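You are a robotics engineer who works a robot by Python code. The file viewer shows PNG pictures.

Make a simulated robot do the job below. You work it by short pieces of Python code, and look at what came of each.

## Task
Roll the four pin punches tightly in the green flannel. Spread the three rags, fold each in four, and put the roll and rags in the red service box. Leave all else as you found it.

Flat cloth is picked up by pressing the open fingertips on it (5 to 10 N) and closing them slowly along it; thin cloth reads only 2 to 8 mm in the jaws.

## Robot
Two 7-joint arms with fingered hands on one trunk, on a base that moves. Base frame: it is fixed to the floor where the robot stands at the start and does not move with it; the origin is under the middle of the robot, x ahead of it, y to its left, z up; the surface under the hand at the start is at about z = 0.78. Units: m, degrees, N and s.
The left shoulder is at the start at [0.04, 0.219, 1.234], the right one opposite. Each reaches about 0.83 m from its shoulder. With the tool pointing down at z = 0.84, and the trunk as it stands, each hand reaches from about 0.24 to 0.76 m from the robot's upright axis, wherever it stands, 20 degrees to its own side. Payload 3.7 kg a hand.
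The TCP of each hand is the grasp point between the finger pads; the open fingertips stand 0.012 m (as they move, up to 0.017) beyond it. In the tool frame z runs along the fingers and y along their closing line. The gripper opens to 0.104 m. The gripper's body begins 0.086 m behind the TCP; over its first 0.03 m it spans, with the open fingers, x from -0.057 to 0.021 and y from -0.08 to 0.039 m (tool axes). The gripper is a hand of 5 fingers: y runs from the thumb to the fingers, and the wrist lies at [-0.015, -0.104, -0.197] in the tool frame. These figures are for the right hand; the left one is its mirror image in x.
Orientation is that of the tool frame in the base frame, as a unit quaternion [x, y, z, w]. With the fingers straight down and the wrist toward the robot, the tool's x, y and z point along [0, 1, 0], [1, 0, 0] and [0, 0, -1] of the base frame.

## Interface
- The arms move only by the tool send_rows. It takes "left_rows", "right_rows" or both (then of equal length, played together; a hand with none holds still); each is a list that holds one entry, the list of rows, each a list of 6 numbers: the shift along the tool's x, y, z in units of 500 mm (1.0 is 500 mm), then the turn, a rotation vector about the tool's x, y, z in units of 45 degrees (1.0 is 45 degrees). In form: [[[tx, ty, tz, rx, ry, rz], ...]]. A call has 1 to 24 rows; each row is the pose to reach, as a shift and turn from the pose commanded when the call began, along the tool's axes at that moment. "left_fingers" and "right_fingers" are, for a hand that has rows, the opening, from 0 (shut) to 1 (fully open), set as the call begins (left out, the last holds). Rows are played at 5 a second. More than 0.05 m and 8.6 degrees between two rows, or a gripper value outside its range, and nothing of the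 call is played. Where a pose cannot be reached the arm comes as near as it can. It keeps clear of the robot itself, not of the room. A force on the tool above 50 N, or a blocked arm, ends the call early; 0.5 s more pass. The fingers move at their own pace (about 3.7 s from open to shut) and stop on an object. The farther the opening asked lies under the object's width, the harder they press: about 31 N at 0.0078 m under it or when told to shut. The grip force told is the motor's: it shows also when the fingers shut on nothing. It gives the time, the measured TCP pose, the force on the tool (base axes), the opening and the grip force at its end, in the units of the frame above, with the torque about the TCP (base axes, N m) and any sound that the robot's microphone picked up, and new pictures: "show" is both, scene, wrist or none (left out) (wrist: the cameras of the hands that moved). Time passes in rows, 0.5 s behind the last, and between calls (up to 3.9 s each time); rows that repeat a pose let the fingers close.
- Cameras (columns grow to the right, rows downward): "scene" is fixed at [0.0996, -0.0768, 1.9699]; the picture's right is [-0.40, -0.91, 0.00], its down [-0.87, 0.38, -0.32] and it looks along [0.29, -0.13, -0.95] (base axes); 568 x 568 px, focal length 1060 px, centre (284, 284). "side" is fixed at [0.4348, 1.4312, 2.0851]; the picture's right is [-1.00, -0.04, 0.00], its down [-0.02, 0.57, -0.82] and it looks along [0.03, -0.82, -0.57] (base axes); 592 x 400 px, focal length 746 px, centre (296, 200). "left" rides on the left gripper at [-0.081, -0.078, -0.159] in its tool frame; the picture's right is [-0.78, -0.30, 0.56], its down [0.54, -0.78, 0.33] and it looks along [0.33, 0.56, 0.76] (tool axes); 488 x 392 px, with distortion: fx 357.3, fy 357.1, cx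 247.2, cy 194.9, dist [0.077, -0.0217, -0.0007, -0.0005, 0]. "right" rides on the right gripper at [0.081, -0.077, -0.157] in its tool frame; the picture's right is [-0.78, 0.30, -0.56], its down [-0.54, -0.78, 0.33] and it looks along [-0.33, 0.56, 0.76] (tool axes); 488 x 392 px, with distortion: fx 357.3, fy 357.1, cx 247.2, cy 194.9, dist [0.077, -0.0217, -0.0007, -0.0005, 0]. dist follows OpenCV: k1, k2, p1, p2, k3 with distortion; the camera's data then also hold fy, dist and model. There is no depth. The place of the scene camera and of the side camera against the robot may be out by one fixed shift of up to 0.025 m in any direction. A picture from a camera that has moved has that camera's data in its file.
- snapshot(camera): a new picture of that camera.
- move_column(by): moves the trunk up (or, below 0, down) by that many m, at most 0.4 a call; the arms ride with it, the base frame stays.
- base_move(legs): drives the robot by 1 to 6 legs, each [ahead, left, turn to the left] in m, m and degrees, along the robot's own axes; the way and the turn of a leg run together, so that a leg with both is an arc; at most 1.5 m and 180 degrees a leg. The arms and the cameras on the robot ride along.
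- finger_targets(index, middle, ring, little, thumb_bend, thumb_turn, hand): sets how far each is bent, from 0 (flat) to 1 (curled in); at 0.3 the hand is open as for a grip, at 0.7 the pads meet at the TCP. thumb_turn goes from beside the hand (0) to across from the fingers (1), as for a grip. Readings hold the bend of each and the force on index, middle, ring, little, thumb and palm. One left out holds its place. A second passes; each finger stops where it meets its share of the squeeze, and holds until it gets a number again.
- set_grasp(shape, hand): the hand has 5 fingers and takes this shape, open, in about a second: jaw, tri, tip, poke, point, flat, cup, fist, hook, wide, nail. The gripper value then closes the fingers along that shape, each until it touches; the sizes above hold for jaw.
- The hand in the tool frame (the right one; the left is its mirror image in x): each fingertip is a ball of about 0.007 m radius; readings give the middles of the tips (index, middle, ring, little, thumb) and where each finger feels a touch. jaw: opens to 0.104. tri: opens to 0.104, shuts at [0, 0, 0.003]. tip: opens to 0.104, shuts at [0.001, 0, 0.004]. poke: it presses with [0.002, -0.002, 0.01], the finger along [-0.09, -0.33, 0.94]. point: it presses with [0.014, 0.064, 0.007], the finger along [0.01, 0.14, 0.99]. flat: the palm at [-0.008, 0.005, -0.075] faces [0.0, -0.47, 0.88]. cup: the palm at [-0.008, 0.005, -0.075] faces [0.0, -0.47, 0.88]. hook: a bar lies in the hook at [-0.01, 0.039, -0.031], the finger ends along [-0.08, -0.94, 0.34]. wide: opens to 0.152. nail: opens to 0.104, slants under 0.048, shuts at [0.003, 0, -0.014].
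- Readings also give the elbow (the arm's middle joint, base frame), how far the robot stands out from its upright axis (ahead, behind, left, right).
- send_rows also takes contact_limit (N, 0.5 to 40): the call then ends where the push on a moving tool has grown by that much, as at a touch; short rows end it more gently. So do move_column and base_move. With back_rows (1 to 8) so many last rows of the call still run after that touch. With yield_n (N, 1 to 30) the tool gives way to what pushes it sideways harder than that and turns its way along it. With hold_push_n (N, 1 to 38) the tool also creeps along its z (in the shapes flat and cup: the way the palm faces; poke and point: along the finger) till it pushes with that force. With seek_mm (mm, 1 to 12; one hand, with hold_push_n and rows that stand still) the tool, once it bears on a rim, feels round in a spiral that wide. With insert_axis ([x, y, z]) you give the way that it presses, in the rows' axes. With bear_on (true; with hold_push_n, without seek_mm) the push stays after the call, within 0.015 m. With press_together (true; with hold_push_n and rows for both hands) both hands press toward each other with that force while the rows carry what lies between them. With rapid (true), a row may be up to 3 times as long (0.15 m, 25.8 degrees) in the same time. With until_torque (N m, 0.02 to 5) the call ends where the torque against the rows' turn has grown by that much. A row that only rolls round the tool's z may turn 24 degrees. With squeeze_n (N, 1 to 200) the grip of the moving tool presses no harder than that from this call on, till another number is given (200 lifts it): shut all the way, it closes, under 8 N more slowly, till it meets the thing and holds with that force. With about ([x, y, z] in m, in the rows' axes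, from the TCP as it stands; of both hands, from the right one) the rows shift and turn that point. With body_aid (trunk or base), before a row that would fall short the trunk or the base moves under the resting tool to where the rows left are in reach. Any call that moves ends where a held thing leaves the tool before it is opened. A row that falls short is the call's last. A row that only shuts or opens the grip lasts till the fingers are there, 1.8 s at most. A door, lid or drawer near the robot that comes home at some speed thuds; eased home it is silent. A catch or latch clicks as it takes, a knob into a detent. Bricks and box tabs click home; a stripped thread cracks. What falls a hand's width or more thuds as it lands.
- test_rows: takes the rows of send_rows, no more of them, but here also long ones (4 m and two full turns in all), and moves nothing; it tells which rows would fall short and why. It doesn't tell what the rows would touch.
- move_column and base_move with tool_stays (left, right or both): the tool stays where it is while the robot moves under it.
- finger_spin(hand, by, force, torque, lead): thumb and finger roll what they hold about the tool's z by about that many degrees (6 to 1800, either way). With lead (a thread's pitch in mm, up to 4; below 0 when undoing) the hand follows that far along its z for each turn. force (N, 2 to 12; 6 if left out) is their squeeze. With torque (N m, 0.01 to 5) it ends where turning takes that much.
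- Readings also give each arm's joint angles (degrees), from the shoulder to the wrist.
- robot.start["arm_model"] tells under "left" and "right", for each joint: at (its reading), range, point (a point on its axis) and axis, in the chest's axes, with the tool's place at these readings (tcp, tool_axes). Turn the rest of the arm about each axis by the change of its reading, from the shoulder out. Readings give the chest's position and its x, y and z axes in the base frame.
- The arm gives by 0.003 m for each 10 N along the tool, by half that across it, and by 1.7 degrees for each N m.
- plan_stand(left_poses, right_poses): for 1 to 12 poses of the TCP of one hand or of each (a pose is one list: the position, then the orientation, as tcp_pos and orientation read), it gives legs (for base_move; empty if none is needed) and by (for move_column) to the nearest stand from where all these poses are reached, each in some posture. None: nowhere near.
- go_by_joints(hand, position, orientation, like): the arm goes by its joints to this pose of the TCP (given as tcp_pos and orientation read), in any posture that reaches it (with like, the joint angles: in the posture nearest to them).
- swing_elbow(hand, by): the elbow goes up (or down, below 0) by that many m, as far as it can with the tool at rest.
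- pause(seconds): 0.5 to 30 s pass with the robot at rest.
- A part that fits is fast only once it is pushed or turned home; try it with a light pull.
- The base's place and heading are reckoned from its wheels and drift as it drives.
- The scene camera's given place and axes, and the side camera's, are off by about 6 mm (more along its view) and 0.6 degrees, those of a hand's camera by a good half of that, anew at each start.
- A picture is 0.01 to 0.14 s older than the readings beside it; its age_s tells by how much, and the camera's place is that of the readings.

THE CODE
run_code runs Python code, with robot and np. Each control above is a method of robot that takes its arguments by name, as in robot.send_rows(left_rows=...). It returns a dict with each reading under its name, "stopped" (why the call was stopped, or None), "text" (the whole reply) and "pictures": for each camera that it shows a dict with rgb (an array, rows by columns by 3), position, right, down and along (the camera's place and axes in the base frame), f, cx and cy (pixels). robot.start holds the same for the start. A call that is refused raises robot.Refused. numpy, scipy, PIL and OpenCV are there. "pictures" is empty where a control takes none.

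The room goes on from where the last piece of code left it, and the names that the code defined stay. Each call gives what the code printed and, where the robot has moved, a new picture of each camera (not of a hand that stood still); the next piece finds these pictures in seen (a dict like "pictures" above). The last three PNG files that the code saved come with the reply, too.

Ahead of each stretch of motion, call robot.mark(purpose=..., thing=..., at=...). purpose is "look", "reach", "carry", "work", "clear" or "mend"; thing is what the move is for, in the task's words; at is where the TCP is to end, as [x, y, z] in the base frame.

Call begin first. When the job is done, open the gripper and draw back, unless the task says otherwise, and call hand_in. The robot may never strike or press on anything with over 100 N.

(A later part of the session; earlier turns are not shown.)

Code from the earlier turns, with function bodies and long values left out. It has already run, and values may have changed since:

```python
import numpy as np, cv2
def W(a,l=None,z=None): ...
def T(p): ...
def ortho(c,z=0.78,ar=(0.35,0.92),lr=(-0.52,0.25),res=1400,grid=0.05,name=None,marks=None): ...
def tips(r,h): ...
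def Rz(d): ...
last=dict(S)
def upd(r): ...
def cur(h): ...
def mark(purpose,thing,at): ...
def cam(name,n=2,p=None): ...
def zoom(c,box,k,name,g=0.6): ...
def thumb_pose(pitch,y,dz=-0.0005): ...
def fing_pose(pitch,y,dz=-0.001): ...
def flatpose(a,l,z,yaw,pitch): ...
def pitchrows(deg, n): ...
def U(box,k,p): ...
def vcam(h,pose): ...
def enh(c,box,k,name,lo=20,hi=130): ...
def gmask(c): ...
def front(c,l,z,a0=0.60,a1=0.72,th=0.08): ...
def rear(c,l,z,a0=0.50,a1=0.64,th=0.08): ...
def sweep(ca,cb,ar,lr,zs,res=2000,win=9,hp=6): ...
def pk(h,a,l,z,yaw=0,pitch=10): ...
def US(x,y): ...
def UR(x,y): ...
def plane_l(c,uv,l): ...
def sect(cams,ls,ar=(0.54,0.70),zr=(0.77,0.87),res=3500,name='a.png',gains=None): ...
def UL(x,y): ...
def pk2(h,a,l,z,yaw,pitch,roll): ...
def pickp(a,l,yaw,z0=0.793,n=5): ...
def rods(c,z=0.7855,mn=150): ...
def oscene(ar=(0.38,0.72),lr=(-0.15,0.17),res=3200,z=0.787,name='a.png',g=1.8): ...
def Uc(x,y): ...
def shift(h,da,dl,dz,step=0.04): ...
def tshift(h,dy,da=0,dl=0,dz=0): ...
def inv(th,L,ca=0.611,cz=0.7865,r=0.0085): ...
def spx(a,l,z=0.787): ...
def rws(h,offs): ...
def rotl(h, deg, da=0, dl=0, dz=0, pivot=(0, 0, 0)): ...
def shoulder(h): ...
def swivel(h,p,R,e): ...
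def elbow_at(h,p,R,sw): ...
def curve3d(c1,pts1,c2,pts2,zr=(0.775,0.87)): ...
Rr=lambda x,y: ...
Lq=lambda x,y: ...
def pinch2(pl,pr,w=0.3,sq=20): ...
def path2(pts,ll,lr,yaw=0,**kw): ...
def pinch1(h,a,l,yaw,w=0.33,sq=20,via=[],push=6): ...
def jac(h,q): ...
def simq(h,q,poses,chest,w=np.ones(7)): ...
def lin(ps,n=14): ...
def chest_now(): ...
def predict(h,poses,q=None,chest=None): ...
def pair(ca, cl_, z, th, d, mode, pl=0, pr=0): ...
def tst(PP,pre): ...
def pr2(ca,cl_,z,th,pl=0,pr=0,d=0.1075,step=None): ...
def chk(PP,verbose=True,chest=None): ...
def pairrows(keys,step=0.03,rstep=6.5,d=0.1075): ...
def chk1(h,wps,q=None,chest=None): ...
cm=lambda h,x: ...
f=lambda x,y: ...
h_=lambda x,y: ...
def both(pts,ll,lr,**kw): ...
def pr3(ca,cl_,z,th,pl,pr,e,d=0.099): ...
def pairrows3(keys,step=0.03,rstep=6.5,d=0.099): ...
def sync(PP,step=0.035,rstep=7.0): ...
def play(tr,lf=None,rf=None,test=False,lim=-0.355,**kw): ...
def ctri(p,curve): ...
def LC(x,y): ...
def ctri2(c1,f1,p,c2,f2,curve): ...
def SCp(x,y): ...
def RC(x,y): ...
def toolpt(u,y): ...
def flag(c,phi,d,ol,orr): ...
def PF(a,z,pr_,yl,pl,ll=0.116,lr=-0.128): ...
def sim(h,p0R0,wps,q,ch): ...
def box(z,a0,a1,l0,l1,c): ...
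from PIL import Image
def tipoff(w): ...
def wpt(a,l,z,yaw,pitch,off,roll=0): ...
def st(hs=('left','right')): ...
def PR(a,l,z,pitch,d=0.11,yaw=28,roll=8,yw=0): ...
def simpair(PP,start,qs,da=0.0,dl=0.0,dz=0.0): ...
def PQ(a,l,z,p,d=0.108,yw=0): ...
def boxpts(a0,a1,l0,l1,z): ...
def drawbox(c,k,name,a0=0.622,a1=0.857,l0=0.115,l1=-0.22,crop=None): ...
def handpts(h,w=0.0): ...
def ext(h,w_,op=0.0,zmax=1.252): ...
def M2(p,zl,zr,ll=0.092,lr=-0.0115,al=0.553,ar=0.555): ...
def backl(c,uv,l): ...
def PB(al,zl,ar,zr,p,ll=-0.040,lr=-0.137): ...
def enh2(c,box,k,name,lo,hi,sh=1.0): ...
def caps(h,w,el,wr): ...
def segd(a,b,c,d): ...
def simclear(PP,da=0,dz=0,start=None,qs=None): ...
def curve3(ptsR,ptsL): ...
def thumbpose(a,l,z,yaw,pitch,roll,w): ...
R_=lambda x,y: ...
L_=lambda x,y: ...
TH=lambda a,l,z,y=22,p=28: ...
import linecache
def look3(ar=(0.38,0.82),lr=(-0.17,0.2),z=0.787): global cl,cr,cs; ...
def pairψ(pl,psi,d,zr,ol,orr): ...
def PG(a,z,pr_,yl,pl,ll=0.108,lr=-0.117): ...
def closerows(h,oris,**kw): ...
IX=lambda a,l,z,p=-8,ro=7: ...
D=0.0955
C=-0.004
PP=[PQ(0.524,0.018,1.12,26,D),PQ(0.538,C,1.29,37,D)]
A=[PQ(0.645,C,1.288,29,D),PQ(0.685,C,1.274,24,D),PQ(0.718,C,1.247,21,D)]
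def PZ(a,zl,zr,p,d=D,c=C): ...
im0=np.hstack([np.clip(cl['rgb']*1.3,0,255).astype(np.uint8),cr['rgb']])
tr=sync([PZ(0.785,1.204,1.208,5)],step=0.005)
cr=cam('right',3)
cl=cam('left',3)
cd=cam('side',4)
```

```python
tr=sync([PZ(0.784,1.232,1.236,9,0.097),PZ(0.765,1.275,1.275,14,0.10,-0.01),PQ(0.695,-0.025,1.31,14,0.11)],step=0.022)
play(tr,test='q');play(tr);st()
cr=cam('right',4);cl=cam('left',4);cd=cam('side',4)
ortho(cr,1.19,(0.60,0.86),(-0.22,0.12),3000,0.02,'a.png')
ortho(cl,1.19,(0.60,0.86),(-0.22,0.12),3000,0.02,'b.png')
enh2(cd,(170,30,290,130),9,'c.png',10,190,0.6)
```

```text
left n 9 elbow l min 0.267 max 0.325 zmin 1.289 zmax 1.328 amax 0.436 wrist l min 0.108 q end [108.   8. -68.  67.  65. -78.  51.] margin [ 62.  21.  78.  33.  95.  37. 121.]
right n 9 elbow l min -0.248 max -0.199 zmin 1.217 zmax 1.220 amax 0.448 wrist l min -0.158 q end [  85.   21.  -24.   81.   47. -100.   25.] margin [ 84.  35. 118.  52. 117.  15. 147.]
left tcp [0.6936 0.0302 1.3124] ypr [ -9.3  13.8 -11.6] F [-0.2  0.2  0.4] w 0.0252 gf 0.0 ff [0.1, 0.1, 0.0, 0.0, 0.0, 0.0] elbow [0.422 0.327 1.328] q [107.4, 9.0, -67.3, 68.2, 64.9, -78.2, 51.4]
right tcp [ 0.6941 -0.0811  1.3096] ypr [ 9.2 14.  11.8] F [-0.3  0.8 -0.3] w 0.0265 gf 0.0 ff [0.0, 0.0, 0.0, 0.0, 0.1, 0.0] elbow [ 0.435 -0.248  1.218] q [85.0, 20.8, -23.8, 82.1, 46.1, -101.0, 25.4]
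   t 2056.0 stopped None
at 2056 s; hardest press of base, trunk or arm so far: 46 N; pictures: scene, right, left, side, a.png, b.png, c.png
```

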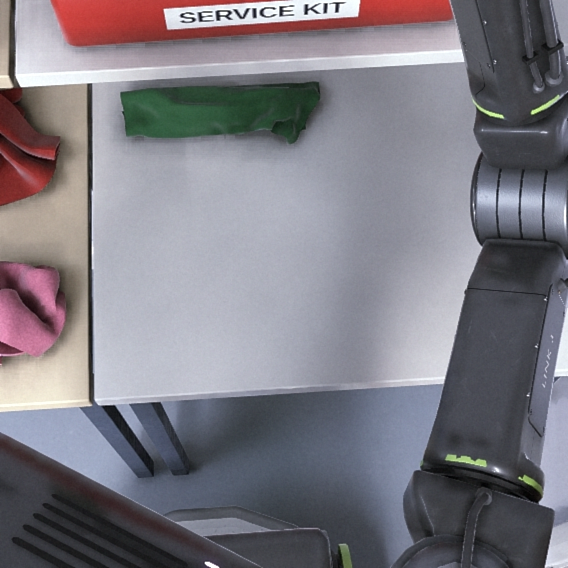

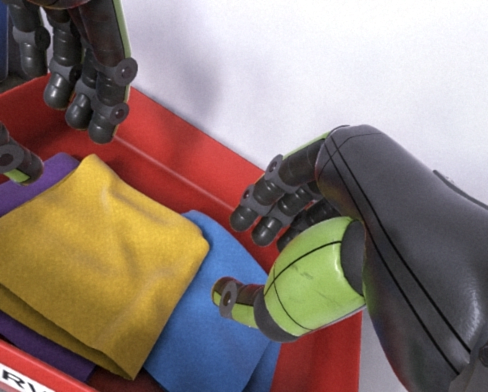

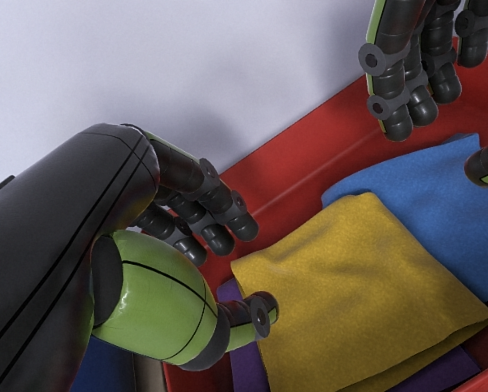

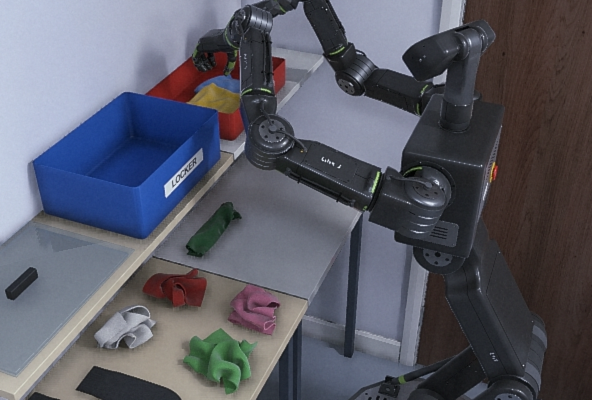

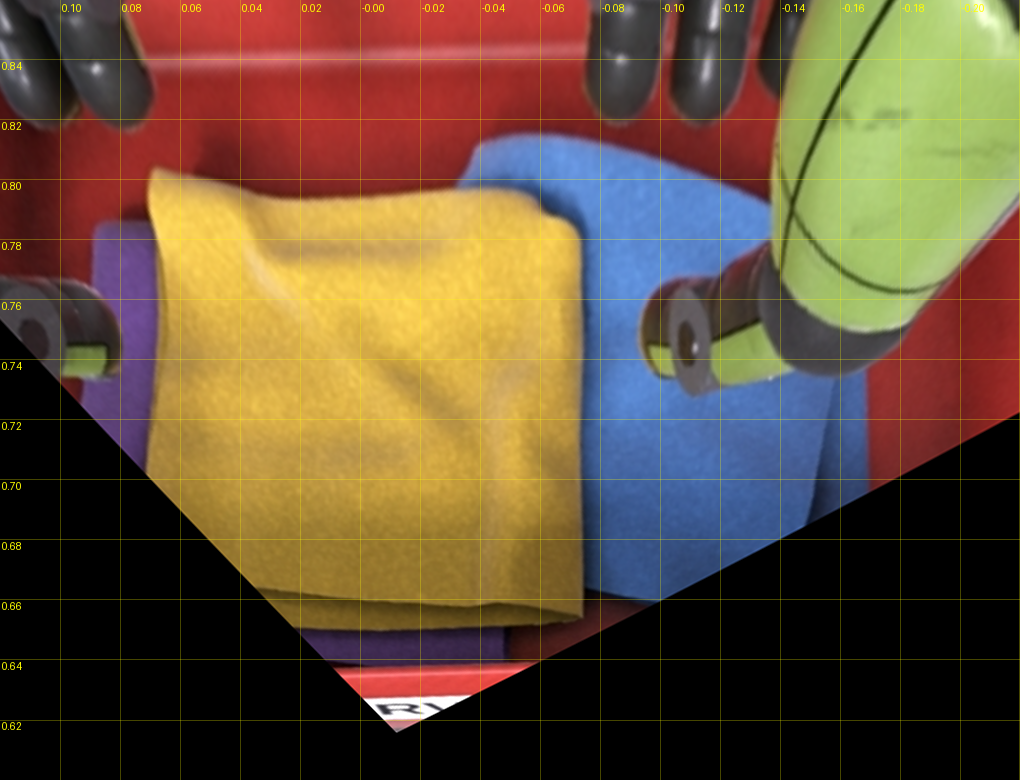

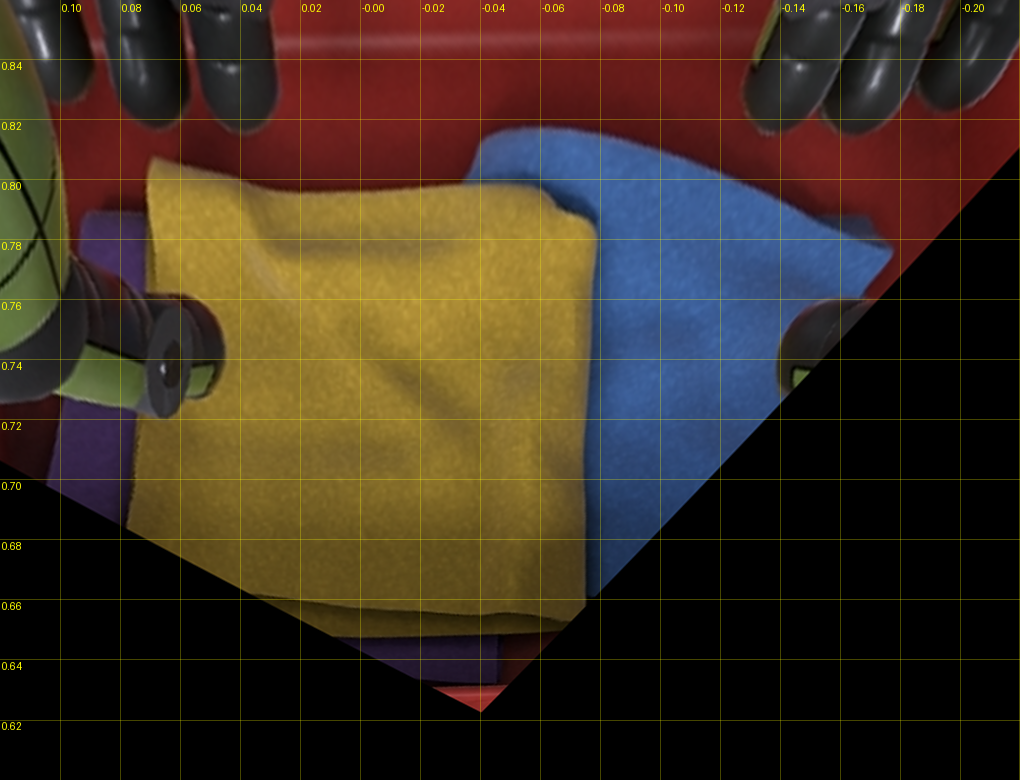

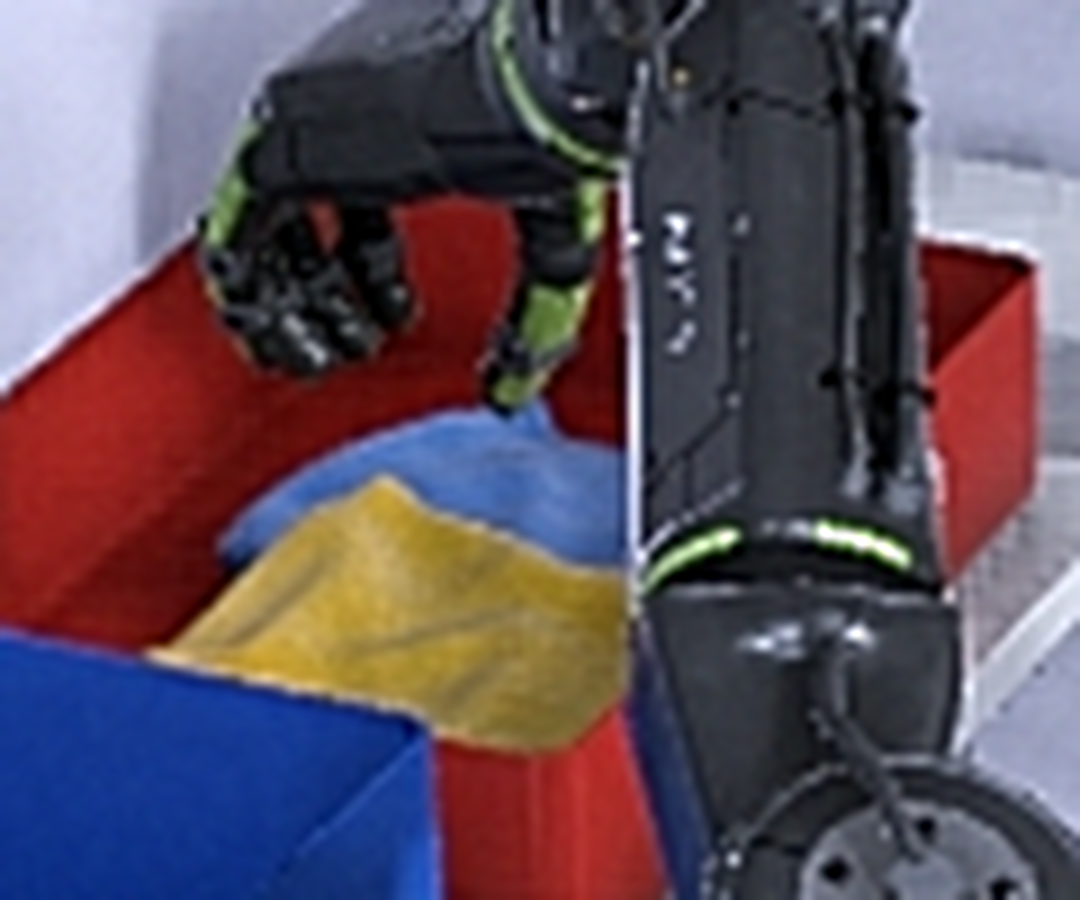

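```python
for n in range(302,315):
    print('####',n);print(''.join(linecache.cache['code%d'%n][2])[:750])
cs=cam('scene',6);cd=cam('side',6)
oscene((0.66,0.82),(-0.17,0.17),4000,0.795,'a.png',1.9)
enh2(cd,(170,190,260,270),11,'b.png',5,120,0.6)
```

```text
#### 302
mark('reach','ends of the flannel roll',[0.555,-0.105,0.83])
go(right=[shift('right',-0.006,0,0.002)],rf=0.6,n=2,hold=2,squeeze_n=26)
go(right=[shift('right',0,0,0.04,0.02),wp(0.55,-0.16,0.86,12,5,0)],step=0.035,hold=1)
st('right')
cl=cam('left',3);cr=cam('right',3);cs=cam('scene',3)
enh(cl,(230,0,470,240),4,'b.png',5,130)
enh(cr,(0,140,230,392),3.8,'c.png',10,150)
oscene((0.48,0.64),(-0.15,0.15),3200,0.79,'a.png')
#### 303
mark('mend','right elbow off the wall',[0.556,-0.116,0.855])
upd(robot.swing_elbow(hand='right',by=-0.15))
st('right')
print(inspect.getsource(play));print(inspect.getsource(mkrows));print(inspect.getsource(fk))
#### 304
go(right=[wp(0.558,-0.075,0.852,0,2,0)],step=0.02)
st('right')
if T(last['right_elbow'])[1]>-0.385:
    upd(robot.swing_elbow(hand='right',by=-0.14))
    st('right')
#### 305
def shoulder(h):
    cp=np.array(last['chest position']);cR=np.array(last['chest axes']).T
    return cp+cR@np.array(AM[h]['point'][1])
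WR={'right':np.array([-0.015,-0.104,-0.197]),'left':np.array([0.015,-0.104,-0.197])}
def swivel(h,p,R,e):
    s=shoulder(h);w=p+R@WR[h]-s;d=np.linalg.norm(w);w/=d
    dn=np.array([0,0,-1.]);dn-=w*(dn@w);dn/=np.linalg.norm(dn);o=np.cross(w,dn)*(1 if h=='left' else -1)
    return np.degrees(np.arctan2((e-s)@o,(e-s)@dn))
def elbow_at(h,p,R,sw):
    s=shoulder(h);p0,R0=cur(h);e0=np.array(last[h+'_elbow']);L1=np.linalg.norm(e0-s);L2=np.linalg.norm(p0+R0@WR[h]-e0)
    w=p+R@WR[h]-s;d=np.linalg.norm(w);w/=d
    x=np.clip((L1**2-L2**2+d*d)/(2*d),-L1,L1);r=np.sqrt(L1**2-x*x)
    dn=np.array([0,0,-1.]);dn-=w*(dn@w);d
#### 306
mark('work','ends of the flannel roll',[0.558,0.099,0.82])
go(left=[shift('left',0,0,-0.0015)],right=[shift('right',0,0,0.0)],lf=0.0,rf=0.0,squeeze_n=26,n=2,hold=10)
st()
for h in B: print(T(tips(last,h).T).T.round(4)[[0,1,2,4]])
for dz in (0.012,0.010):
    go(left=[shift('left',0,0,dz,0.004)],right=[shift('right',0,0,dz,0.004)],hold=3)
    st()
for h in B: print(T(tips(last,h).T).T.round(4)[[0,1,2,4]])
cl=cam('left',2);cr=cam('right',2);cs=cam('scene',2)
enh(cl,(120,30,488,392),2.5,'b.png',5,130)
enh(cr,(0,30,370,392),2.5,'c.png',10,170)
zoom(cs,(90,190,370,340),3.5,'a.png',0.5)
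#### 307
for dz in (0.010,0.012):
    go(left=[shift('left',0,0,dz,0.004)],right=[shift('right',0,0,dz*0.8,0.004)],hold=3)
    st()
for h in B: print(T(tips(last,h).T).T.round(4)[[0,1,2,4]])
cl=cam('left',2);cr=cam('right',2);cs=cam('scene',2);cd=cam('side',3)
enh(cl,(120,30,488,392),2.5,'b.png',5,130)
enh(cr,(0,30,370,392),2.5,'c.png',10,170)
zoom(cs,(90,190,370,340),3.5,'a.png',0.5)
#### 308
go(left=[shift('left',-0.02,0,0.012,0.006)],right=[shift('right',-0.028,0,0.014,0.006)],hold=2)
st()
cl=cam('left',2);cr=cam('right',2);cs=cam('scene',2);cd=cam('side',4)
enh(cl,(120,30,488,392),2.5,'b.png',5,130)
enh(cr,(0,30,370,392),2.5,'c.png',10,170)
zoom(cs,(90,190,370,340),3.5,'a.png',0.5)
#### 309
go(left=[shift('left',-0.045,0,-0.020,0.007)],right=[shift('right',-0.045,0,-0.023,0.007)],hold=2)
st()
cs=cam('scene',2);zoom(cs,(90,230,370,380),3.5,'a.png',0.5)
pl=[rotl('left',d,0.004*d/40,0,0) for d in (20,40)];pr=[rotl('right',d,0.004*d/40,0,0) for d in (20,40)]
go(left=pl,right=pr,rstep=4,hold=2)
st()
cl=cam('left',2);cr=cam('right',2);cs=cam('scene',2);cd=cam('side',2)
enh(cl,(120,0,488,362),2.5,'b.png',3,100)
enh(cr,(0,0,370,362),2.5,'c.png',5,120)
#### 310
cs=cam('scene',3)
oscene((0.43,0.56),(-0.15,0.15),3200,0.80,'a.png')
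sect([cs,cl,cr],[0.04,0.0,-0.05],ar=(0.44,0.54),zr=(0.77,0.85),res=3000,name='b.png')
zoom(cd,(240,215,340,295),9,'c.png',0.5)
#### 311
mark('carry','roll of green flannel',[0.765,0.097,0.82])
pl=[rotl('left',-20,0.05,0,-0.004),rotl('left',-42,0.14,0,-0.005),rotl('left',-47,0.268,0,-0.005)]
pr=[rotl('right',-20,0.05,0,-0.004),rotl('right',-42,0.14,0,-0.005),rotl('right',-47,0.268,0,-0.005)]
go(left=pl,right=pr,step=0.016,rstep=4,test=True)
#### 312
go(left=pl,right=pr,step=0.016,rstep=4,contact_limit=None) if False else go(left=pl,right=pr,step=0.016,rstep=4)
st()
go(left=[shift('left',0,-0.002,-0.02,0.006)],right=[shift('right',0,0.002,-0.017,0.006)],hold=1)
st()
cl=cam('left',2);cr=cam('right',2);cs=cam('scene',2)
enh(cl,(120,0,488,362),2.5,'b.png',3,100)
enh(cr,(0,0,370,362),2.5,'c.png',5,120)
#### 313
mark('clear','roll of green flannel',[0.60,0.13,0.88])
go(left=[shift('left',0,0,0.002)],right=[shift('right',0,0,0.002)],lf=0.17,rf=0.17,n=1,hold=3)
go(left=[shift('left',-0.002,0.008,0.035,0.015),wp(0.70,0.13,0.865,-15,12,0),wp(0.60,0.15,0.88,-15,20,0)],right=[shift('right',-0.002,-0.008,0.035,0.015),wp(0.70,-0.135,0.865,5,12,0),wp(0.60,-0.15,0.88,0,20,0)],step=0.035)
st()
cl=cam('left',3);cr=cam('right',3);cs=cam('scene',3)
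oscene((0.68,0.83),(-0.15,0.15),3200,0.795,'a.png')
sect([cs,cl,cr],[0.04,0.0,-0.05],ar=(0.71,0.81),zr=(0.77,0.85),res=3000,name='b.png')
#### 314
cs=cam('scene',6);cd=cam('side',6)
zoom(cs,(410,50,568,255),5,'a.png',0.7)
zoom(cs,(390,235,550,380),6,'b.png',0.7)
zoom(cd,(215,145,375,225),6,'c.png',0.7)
at 2056 s; hardest press of base, trunk or arm so far: 46 N; pictures: a.png, b.png
```

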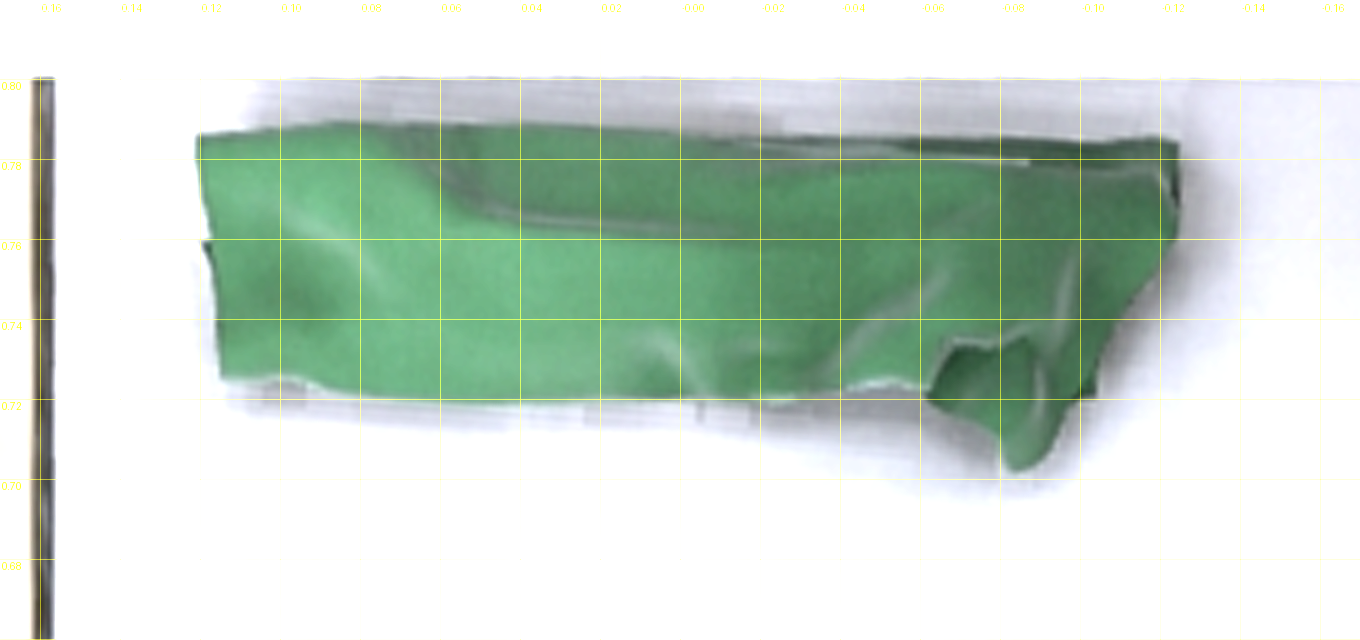

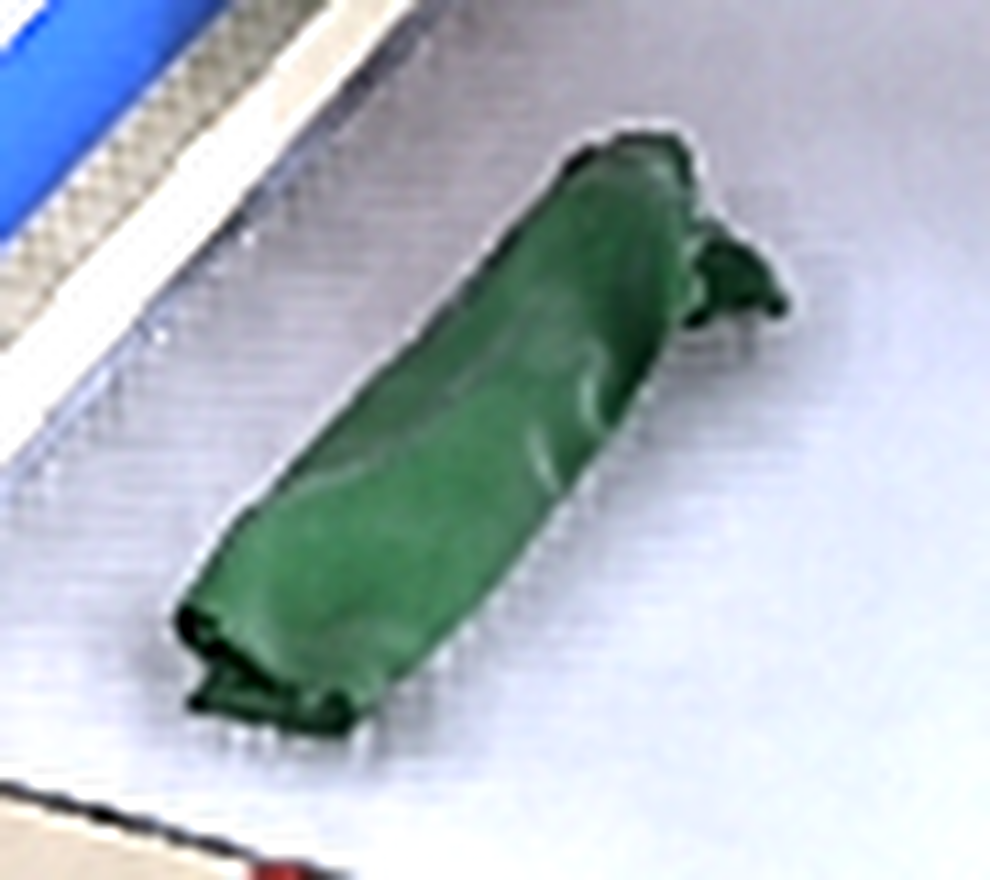

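```python
def RP(a,l,z,p,d=0.185,yaw=10,ro=2,yw=0): return PR(a,l,z,p,d,yaw,ro,yw)
def shiftP(pp,da=0,dz=0): return [(p[0]+W(da,0,dz)-W(0,0,0),p[1]) for p in pp]
s0=shiftP([cur('left'),cur('right')],-0.07)
DN=[RP(0.55,0.01,1.325,32,0.15,10,8),RP(0.522,0.035,1.22,34,0.185,9,5),RP(0.515,0.04,1.08,24,0.19,9,3),RP(0.56,0.03,0.95,10,0.19),RP(0.66,0.008,0.915,5,0.187)]
q=simclear(DN,-0.07,0,s0)
print('pick')
s1=shiftP(DN[-1],0.062,-0.05)
q=simclear([RP(0.752,0.0045,0.85,2),RP(0.752,0.0045,0.79,0),RP(0.745,0.0045,0.87,2)],-0.008,-0.05,s1,q)
print('up')
s2=shiftP(RP(0.745,0.0045,0.87,2),-0.062,0.05)
UP=[RP(0.56,0.03,0.95,10),RP(0.52,0.04,1.08,24),RP(0.522,0.035,1.22,32),RP(0.54,0.0,1.345,34)]
q=simclear(UP,-0.07,0,s2,q)
print('box')
s3=shiftP(UP[-1],0.075,0)
BX=[RP(0.70,-0.04,1.335,24),RP(0.785,-0.048,1.30,16),RP(0.795,-0.049,1.225,14)]
q=simclear(BX,0.005,0,s3,q)
for w_ in BX[1:]: print('R',ext('right',w_[1],0.25,1.255),'|| L',ext('left',w_[0],0.25,1.255),'||',ext('left',w_[0],0.25,1.335))
print(T(chest_now()[0]))
```

```text
l [0.55  0.085 1.328] el [0.33 0.41 1.33] wr [0.37 0.14 1.44] mg 31 q2 | r [ 0.55  -0.065  1.325] el [ 0.35 -0.27  1.18] wr [ 0.37 -0.12  1.44] mg 12 q6 |  clear 0.012 cam-cam
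l [0.522 0.127 1.223] el [0.32 0.46 1.27] wr [0.33 0.18 1.33] mg 18 q4 | r [ 0.522 -0.057  1.22 ] el [ 0.32 -0.3   1.1 ] wr [ 0.33 -0.11  1.33] mg 12 q6 |  clear 0.027 cam-cam
l [0.515 0.135 1.083] el [0.32 0.47 1.21] wr [0.34 0.18 1.22] mg 16 q4 | r [ 0.515 -0.055  1.08 ] el [ 0.26 -0.31  1.04] wr [ 0.34 -0.1   1.22] mg 11 q4 |  clear 0.021 cam-cam
l [0.56  0.125 0.953] el [0.33 0.44 1.16] wr [0.43 0.16 1.13] mg 17 q4 | r [ 0.56  -0.065  0.95 ] el [ 0.24 -0.31  1.02] wr [ 0.43 -0.1   1.13] mg 11 q4 |  clear 0.018 cam-cam
l [0.66  0.102 0.918] el [0.36 0.36 1.15] wr [0.54 0.14 1.11] mg 38 q2 | r [ 0.66  -0.085  0.915] el [ 0.29 -0.27  1.04] wr [ 0.54 -0.13  1.1 ] mg 33 q4 |  clear 0.015 cam-cam
pick
l [0.752 0.097 0.853] el [0.42 0.32 1.1 ] wr [0.65 0.14 1.05] mg 30 q2 | r [ 0.752 -0.088  0.85 ] el [ 0.38 -0.24  1.01] wr [ 0.65 -0.13  1.04] mg 43 q2 |  clear 0.013 cam-cam
l [0.752 0.097 0.793] el [0.42 0.29 1.07] wr [0.65 0.14 0.99] mg 25 q2 | r [ 0.752 -0.088  0.79 ] el [ 0.38 -0.22  0.99] wr [ 0.65 -0.13  0.99] mg 40 q2 |  clear 0.013 cam-cam
l [0.745 0.097 0.873] el [0.43 0.33 1.11] wr [0.64 0.14 1.07] mg 25 q2 | r [ 0.745 -0.088  0.87 ] el [ 0.38 -0.25  1.01] wr [ 0.64 -0.13  1.06] mg 40 q2 |  clear 0.013 cam-cam
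up
l [0.56  0.122 0.953] el [0.33 0.44 1.17] wr [0.43 0.16 1.13] mg 33 q2 | r [ 0.56  -0.062  0.95 ] el [ 0.25 -0.31  1.02] wr [ 0.43 -0.1   1.13] mg 33 q4 |  clear 0.013 cam-cam
l [0.52  0.133 1.083] el [0.32 0.46 1.22] wr [0.35 0.17 1.22] mg 18 q4 | r [ 0.52  -0.052  1.08 ] el [ 0.27 -0.31  1.04] wr [ 0.35 -0.09  1.22] mg 13 q4 |  clear 0.013 cam-cam
l [0.522 0.127 1.223] el [0.32 0.46 1.29] wr [0.33 0.17 1.34] mg 18 q4 | r [ 0.522 -0.057  1.22 ] el [ 0.32 -0.29  1.11] wr [ 0.33 -0.1   1.33] mg 12 q4 |  clear 0.013 cam-cam
l [0.54  0.092 1.348] el [0.32 0.41 1.35] wr [0.35 0.13 1.46] mg 20 q4 | r [ 0.54  -0.092  1.345] el [ 0.35 -0.28  1.2 ] wr [ 0.35 -0.13  1.45] mg 9 q6 |  clear 0.013 cam-cam
box
l [0.7   0.052 1.338] el [0.42 0.33 1.35] wr [0.53 0.09 1.48] mg 27 q6 | r [ 0.7   -0.132  1.335] el [ 0.43 -0.28  1.22] wr [ 0.53 -0.17  1.47] mg 9 q6 |  clear 0.013 cam-cam
l [0.785 0.044 1.303] el [0.42 0.24 1.34] wr [0.64 0.08 1.46] mg 16 q2 | r [ 0.785 -0.14   1.3  ] el [ 0.44 -0.24  1.25] wr [ 0.64 -0.18  1.46] mg 17 q6 |  clear 0.013 cam-cam
l [0.795 0.043 1.228] el [0.44 0.26 1.3 ] wr [0.65 0.08 1.39] mg 16 q2 | r [ 0.795 -0.142  1.225] el [ 0.44 -0.25  1.2 ] wr [ 0.65 -0.18  1.39] mg 28 q6 |  clear 0.013 cam-cam
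R above, zmin 1.283 || L above, zmin 1.286 || a 0.736..0.821 l 0.025..0.089 zmin 1.286 | all amax 0.829
R a 0.746..0.831 l -0.186..-0.122 zmin 1.208 | all amax 0.840 || L a 0.746..0.831 l 0.024..0.088 zmin 1.211 | all amax 0.840 || a 0.700..0.840 l 0.013..0.111 zmin 1.211 | all amax 0.840
[0.0923 0.0688 1.2248]
at 2056 s; hardest press of base, trunk or arm so far: 46 N; pictures: none, as the robot has not moved
```

```python
mark('reach','ends of the flannel roll',[0.752,0.097,0.795])
upd(robot.base_move(legs=[[-0.07,0,0]]))
DN=[RP(0.55,0.01,1.325,30,0.15,10,8),RP(0.524,0.035,1.22,32,0.185,10,5),RP(0.518,0.04,1.08,23,0.19,10,3),RP(0.56,0.03,0.955,10,0.19),RP(0.62,0.012,0.915,6,0.19)]
tr=sync(DN,0.035,6);play(tr,test='q');play(tr);st()
upd(robot.move_column(by=-0.05))
upd(robot.base_move(legs=[[0.062,0,0]]));st();print(T(chest_now()[0]))
cs=cam('scene',3);cr=cam('right',4);cl=cam('left',4)
Image.fromarray(np.hstack([np.clip(cl['rgb']*1.8,0,255).astype(np.uint8),np.clip(cr['rgb']*1.3,0,255).astype(np.uint8)])).resize((1952,784),Image.LANCZOS).save('b.png')
```

```text
left n 18 elbow l min 0.341 max 0.468 zmin 1.150 zmax 1.327 amax 0.350 wrist l min 0.113 q end [ 76.  21. -92.  82.  39. -57.  66.] margin [ 62.  35.  55.  19. 101.  31.  93.]
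right n 18 elbow l min -0.312 max -0.253 zmin 1.020 zmax 1.211 amax 0.362 wrist l min -0.154 q end [ 42.  29. -40.  91.  28. -69.  29.] margin [ 87.  45. 107.  13. 119.  12. 130.]
left tcp [0.6224 0.1068 0.9161] ypr [-10.2   5.8  -1.2] F [-0.3 -0.   0.4] w 0.0252 gf 0.0 ff [0.0, 0.0, 0.1, 0.0, 0.1, 0.0] elbow [0.344 0.393 1.146] q [74.7, 21.6, -90.2, 83.2, 38.6, -57.9, 65.0]
right tcp [ 0.6219 -0.0818  0.9135] ypr [10.3  5.8  1.1] F [-0.1  0.9 -0.3] w 0.0265 gf 0.0 ff [0.0, 0.0, 0.0, 0.1, 0.0, 0.1] elbow [ 0.269 -0.287  1.025] q [42.1, 28.8, -40.1, 91.7, 28.3, -69.1, 29.2]
   t 2061.7 stopped None
left tcp [0.6835 0.1083 0.8659] ypr [-10.1   5.8  -1.2] F [-0.2 -0.1  0.3] w 0.0252 gf 0.0 ff [0.0, 0.1, 0.0, 0.0, 0.0, 0.1] elbow [0.406 0.394 1.098] q [75.2, 21.7, -91.0, 83.3, 38.7, -57.6, 65.7]
right tcp [ 0.6835 -0.0805  0.8628] ypr [10.3  5.8  1.1] F [-0.7  1.   0.1] w 0.0265 gf 0.0 ff [0.0, 0.1, 0.0, 0.1, 0.0, 0.0] elbow [ 0.331 -0.286  0.976] q [42.2, 29.0, -40.4, 91.7, 28.3, -68.9, 29.5]
   t 2064.5 stopped None
[0.0849 0.0691 1.1755]
at 2065 s; hardest press of base, trunk or arm so far: 46 N; pictures: scene, right, left, side, b.png
```

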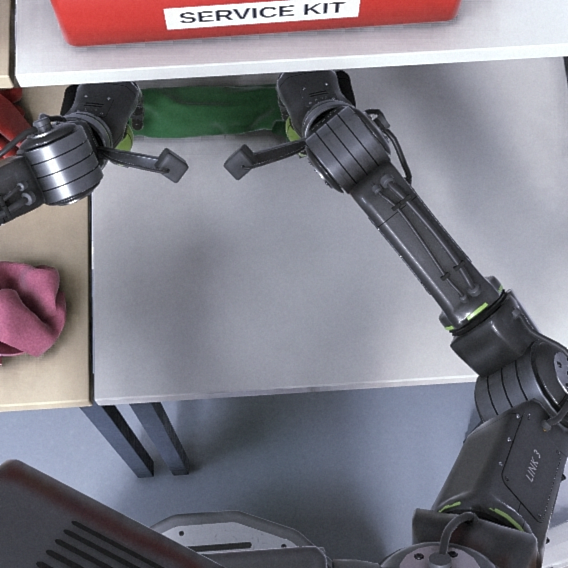

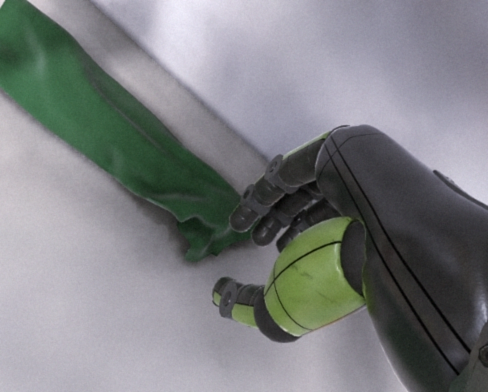

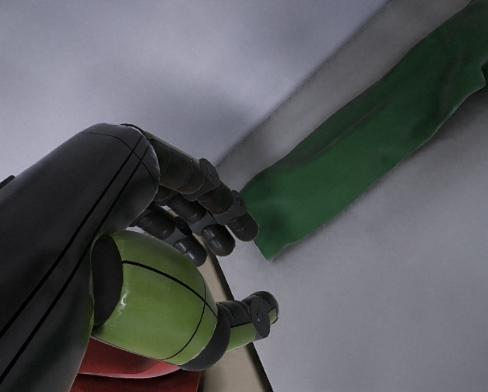

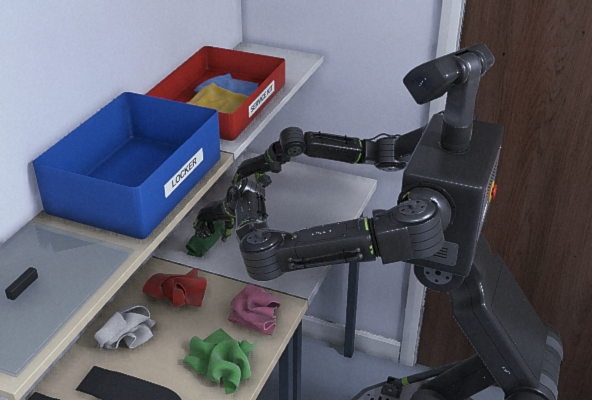

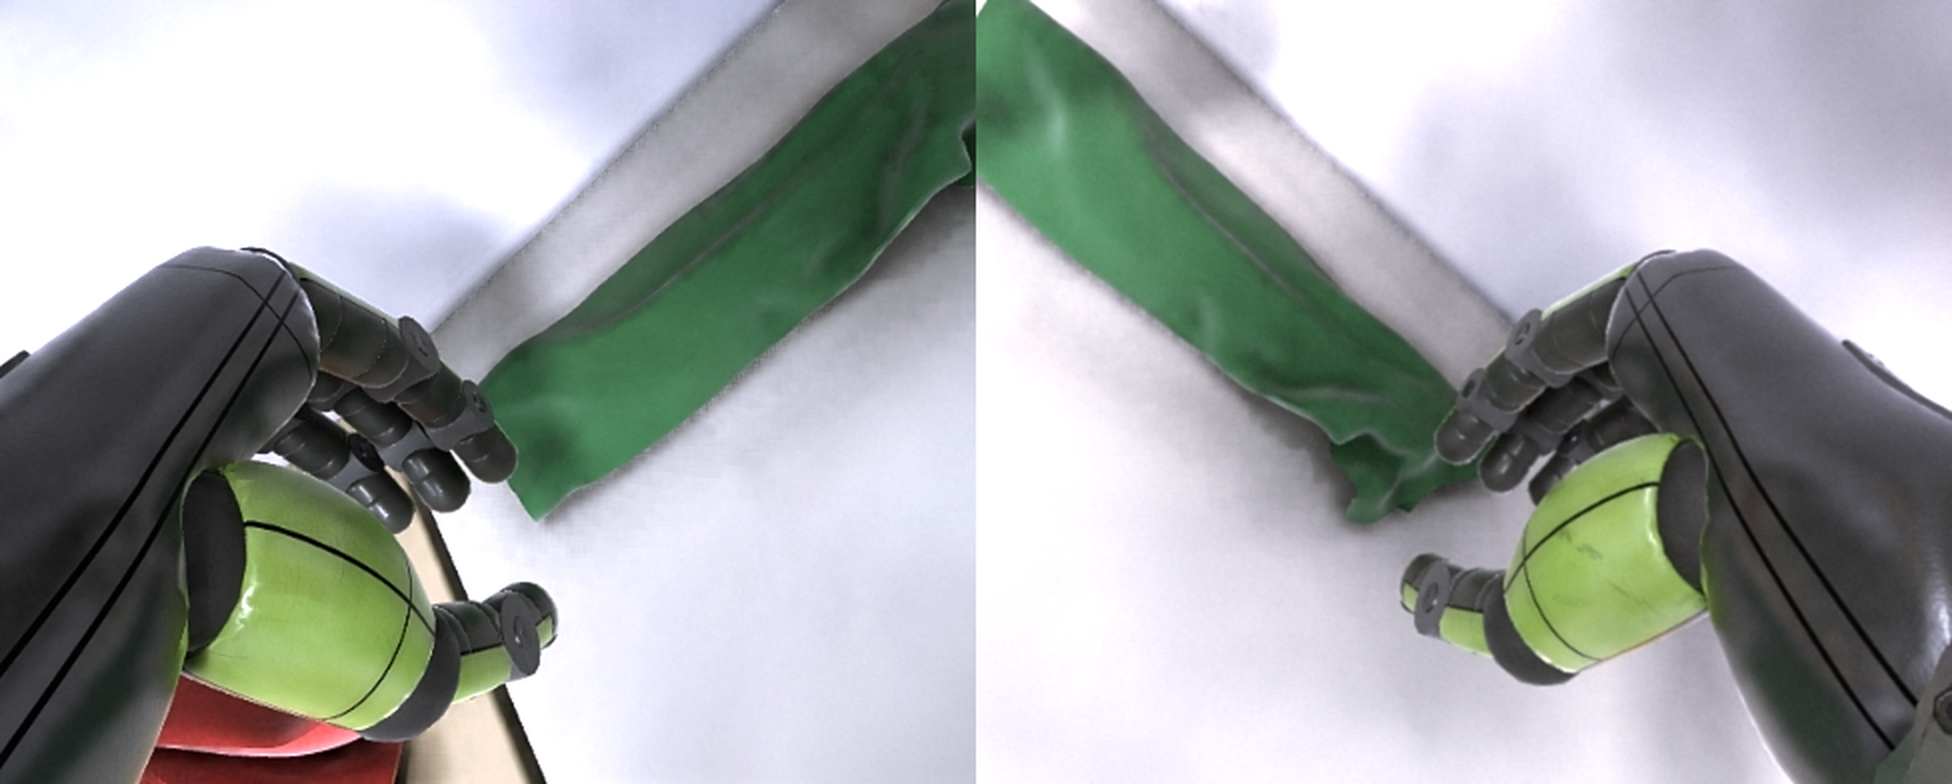

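```python
def RZ(al,ar,zl,zr,p=0,ll=0.097,lr=-0.088,yaw=9,ro=2):
    q=PR(0,0,0,p,0.185,yaw,ro,0);return ((W(al,ll,zl),q[0][1]),(W(ar,lr,zr),q[1][1]))
tr=sync([RZ(0.735,0.728,0.858,0.855,3,0.10,-0.086),RZ(0.756,0.745,0.842,0.84,0.5)],0.011,5);print(len(tr['left']))
play(tr,test='q');play(tr,0.76,0.88);st()
cr=cam('right',5);cl=cam('left',5)
tp=list(T(tips(last,'right').T).T)+list(T(tips(last,'left').T).T);print(np.array(tp).round(4))
def bright(n,g): Image.fromarray(np.clip(np.array(Image.open(n)).astype(np.float32)*g,0,255).astype(np.uint8)).save(n)
ortho(cr,0.785,(0.68,0.83),(-0.16,0.04),5000,0.02,'a.png',marks=tp);bright('a.png',1.4)
ortho(cl,0.785,(0.68,0.83),(-0.04,0.16),5000,0.02,'b.png',marks=tp);bright('b.png',2.0)
Image.fromarray(np.hstack([np.clip(cl['rgb']*2.0,0,255).astype(np.uint8),np.clip(cr['rgb']*1.4,0,255).astype(np.uint8)])).resize((1952,784),Image.LANCZOS).save('c.png')
```

```text
9
left n 9 elbow l min 0.308 max 0.389 zmin 1.094 zmax 1.099 amax 0.424 wrist l min 0.135 q end [ 75.   5. -89.  47.  56. -48.  43.] margin [ 94.  28.  56.  45. 108.  58. 108.]
right n 9 elbow l min -0.283 max -0.241 zmin 0.978 zmax 1.002 amax 0.376 wrist l min -0.126 q end [ 52.  21. -41.  65.  34. -63.  19.] margin [109.  44. 106.  55. 130.  47. 143.]
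left tcp [0.7561 0.0971 0.8422] ypr [-8.9  0.6 -1.9] F [-0.4 -0.1  0.5] w 0.0801 gf 0.0 ff [0.0, 0.0, 0.0, 0.1, 0.0, 0.1] elbow [0.422 0.312 1.093] q [74.7, 6.4, -87.5, 48.5, 54.0, -49.2, 44.0]
right tcp [ 0.7443 -0.0879  0.8401] ypr [8.8 0.6 2. ] F [-0.2  0.9  0. ] w 0.0915 gf 0.1 ff [0.1, 0.0, 0.0, 0.0, 0.0, 0.1] elbow [ 0.373 -0.244  1.   ] q [51.6, 20.7, -41.0, 66.5, 33.4, -63.8, 19.8]
   t 2066.9 stopped None
[[ 0.7955 -0.0734  0.8365]
 [ 0.7988 -0.0904  0.8362]
 [ 0.8011 -0.1067  0.8392]
 [ 0.804  -0.1232  0.8562]
 [ 0.6916 -0.0952  0.8373]
 [ 0.8005  0.0845  0.8392]
 [ 0.8043  0.1004  0.8382]
 [ 0.8068  0.1179  0.8421]
 [ 0.8078  0.1322  0.8551]
 [ 0.709   0.104   0.8389]]
at 2067 s; hardest press of base, trunk or arm so far: 46 N; pictures: scene, right, left, side, a.png, b.png, c.png
```

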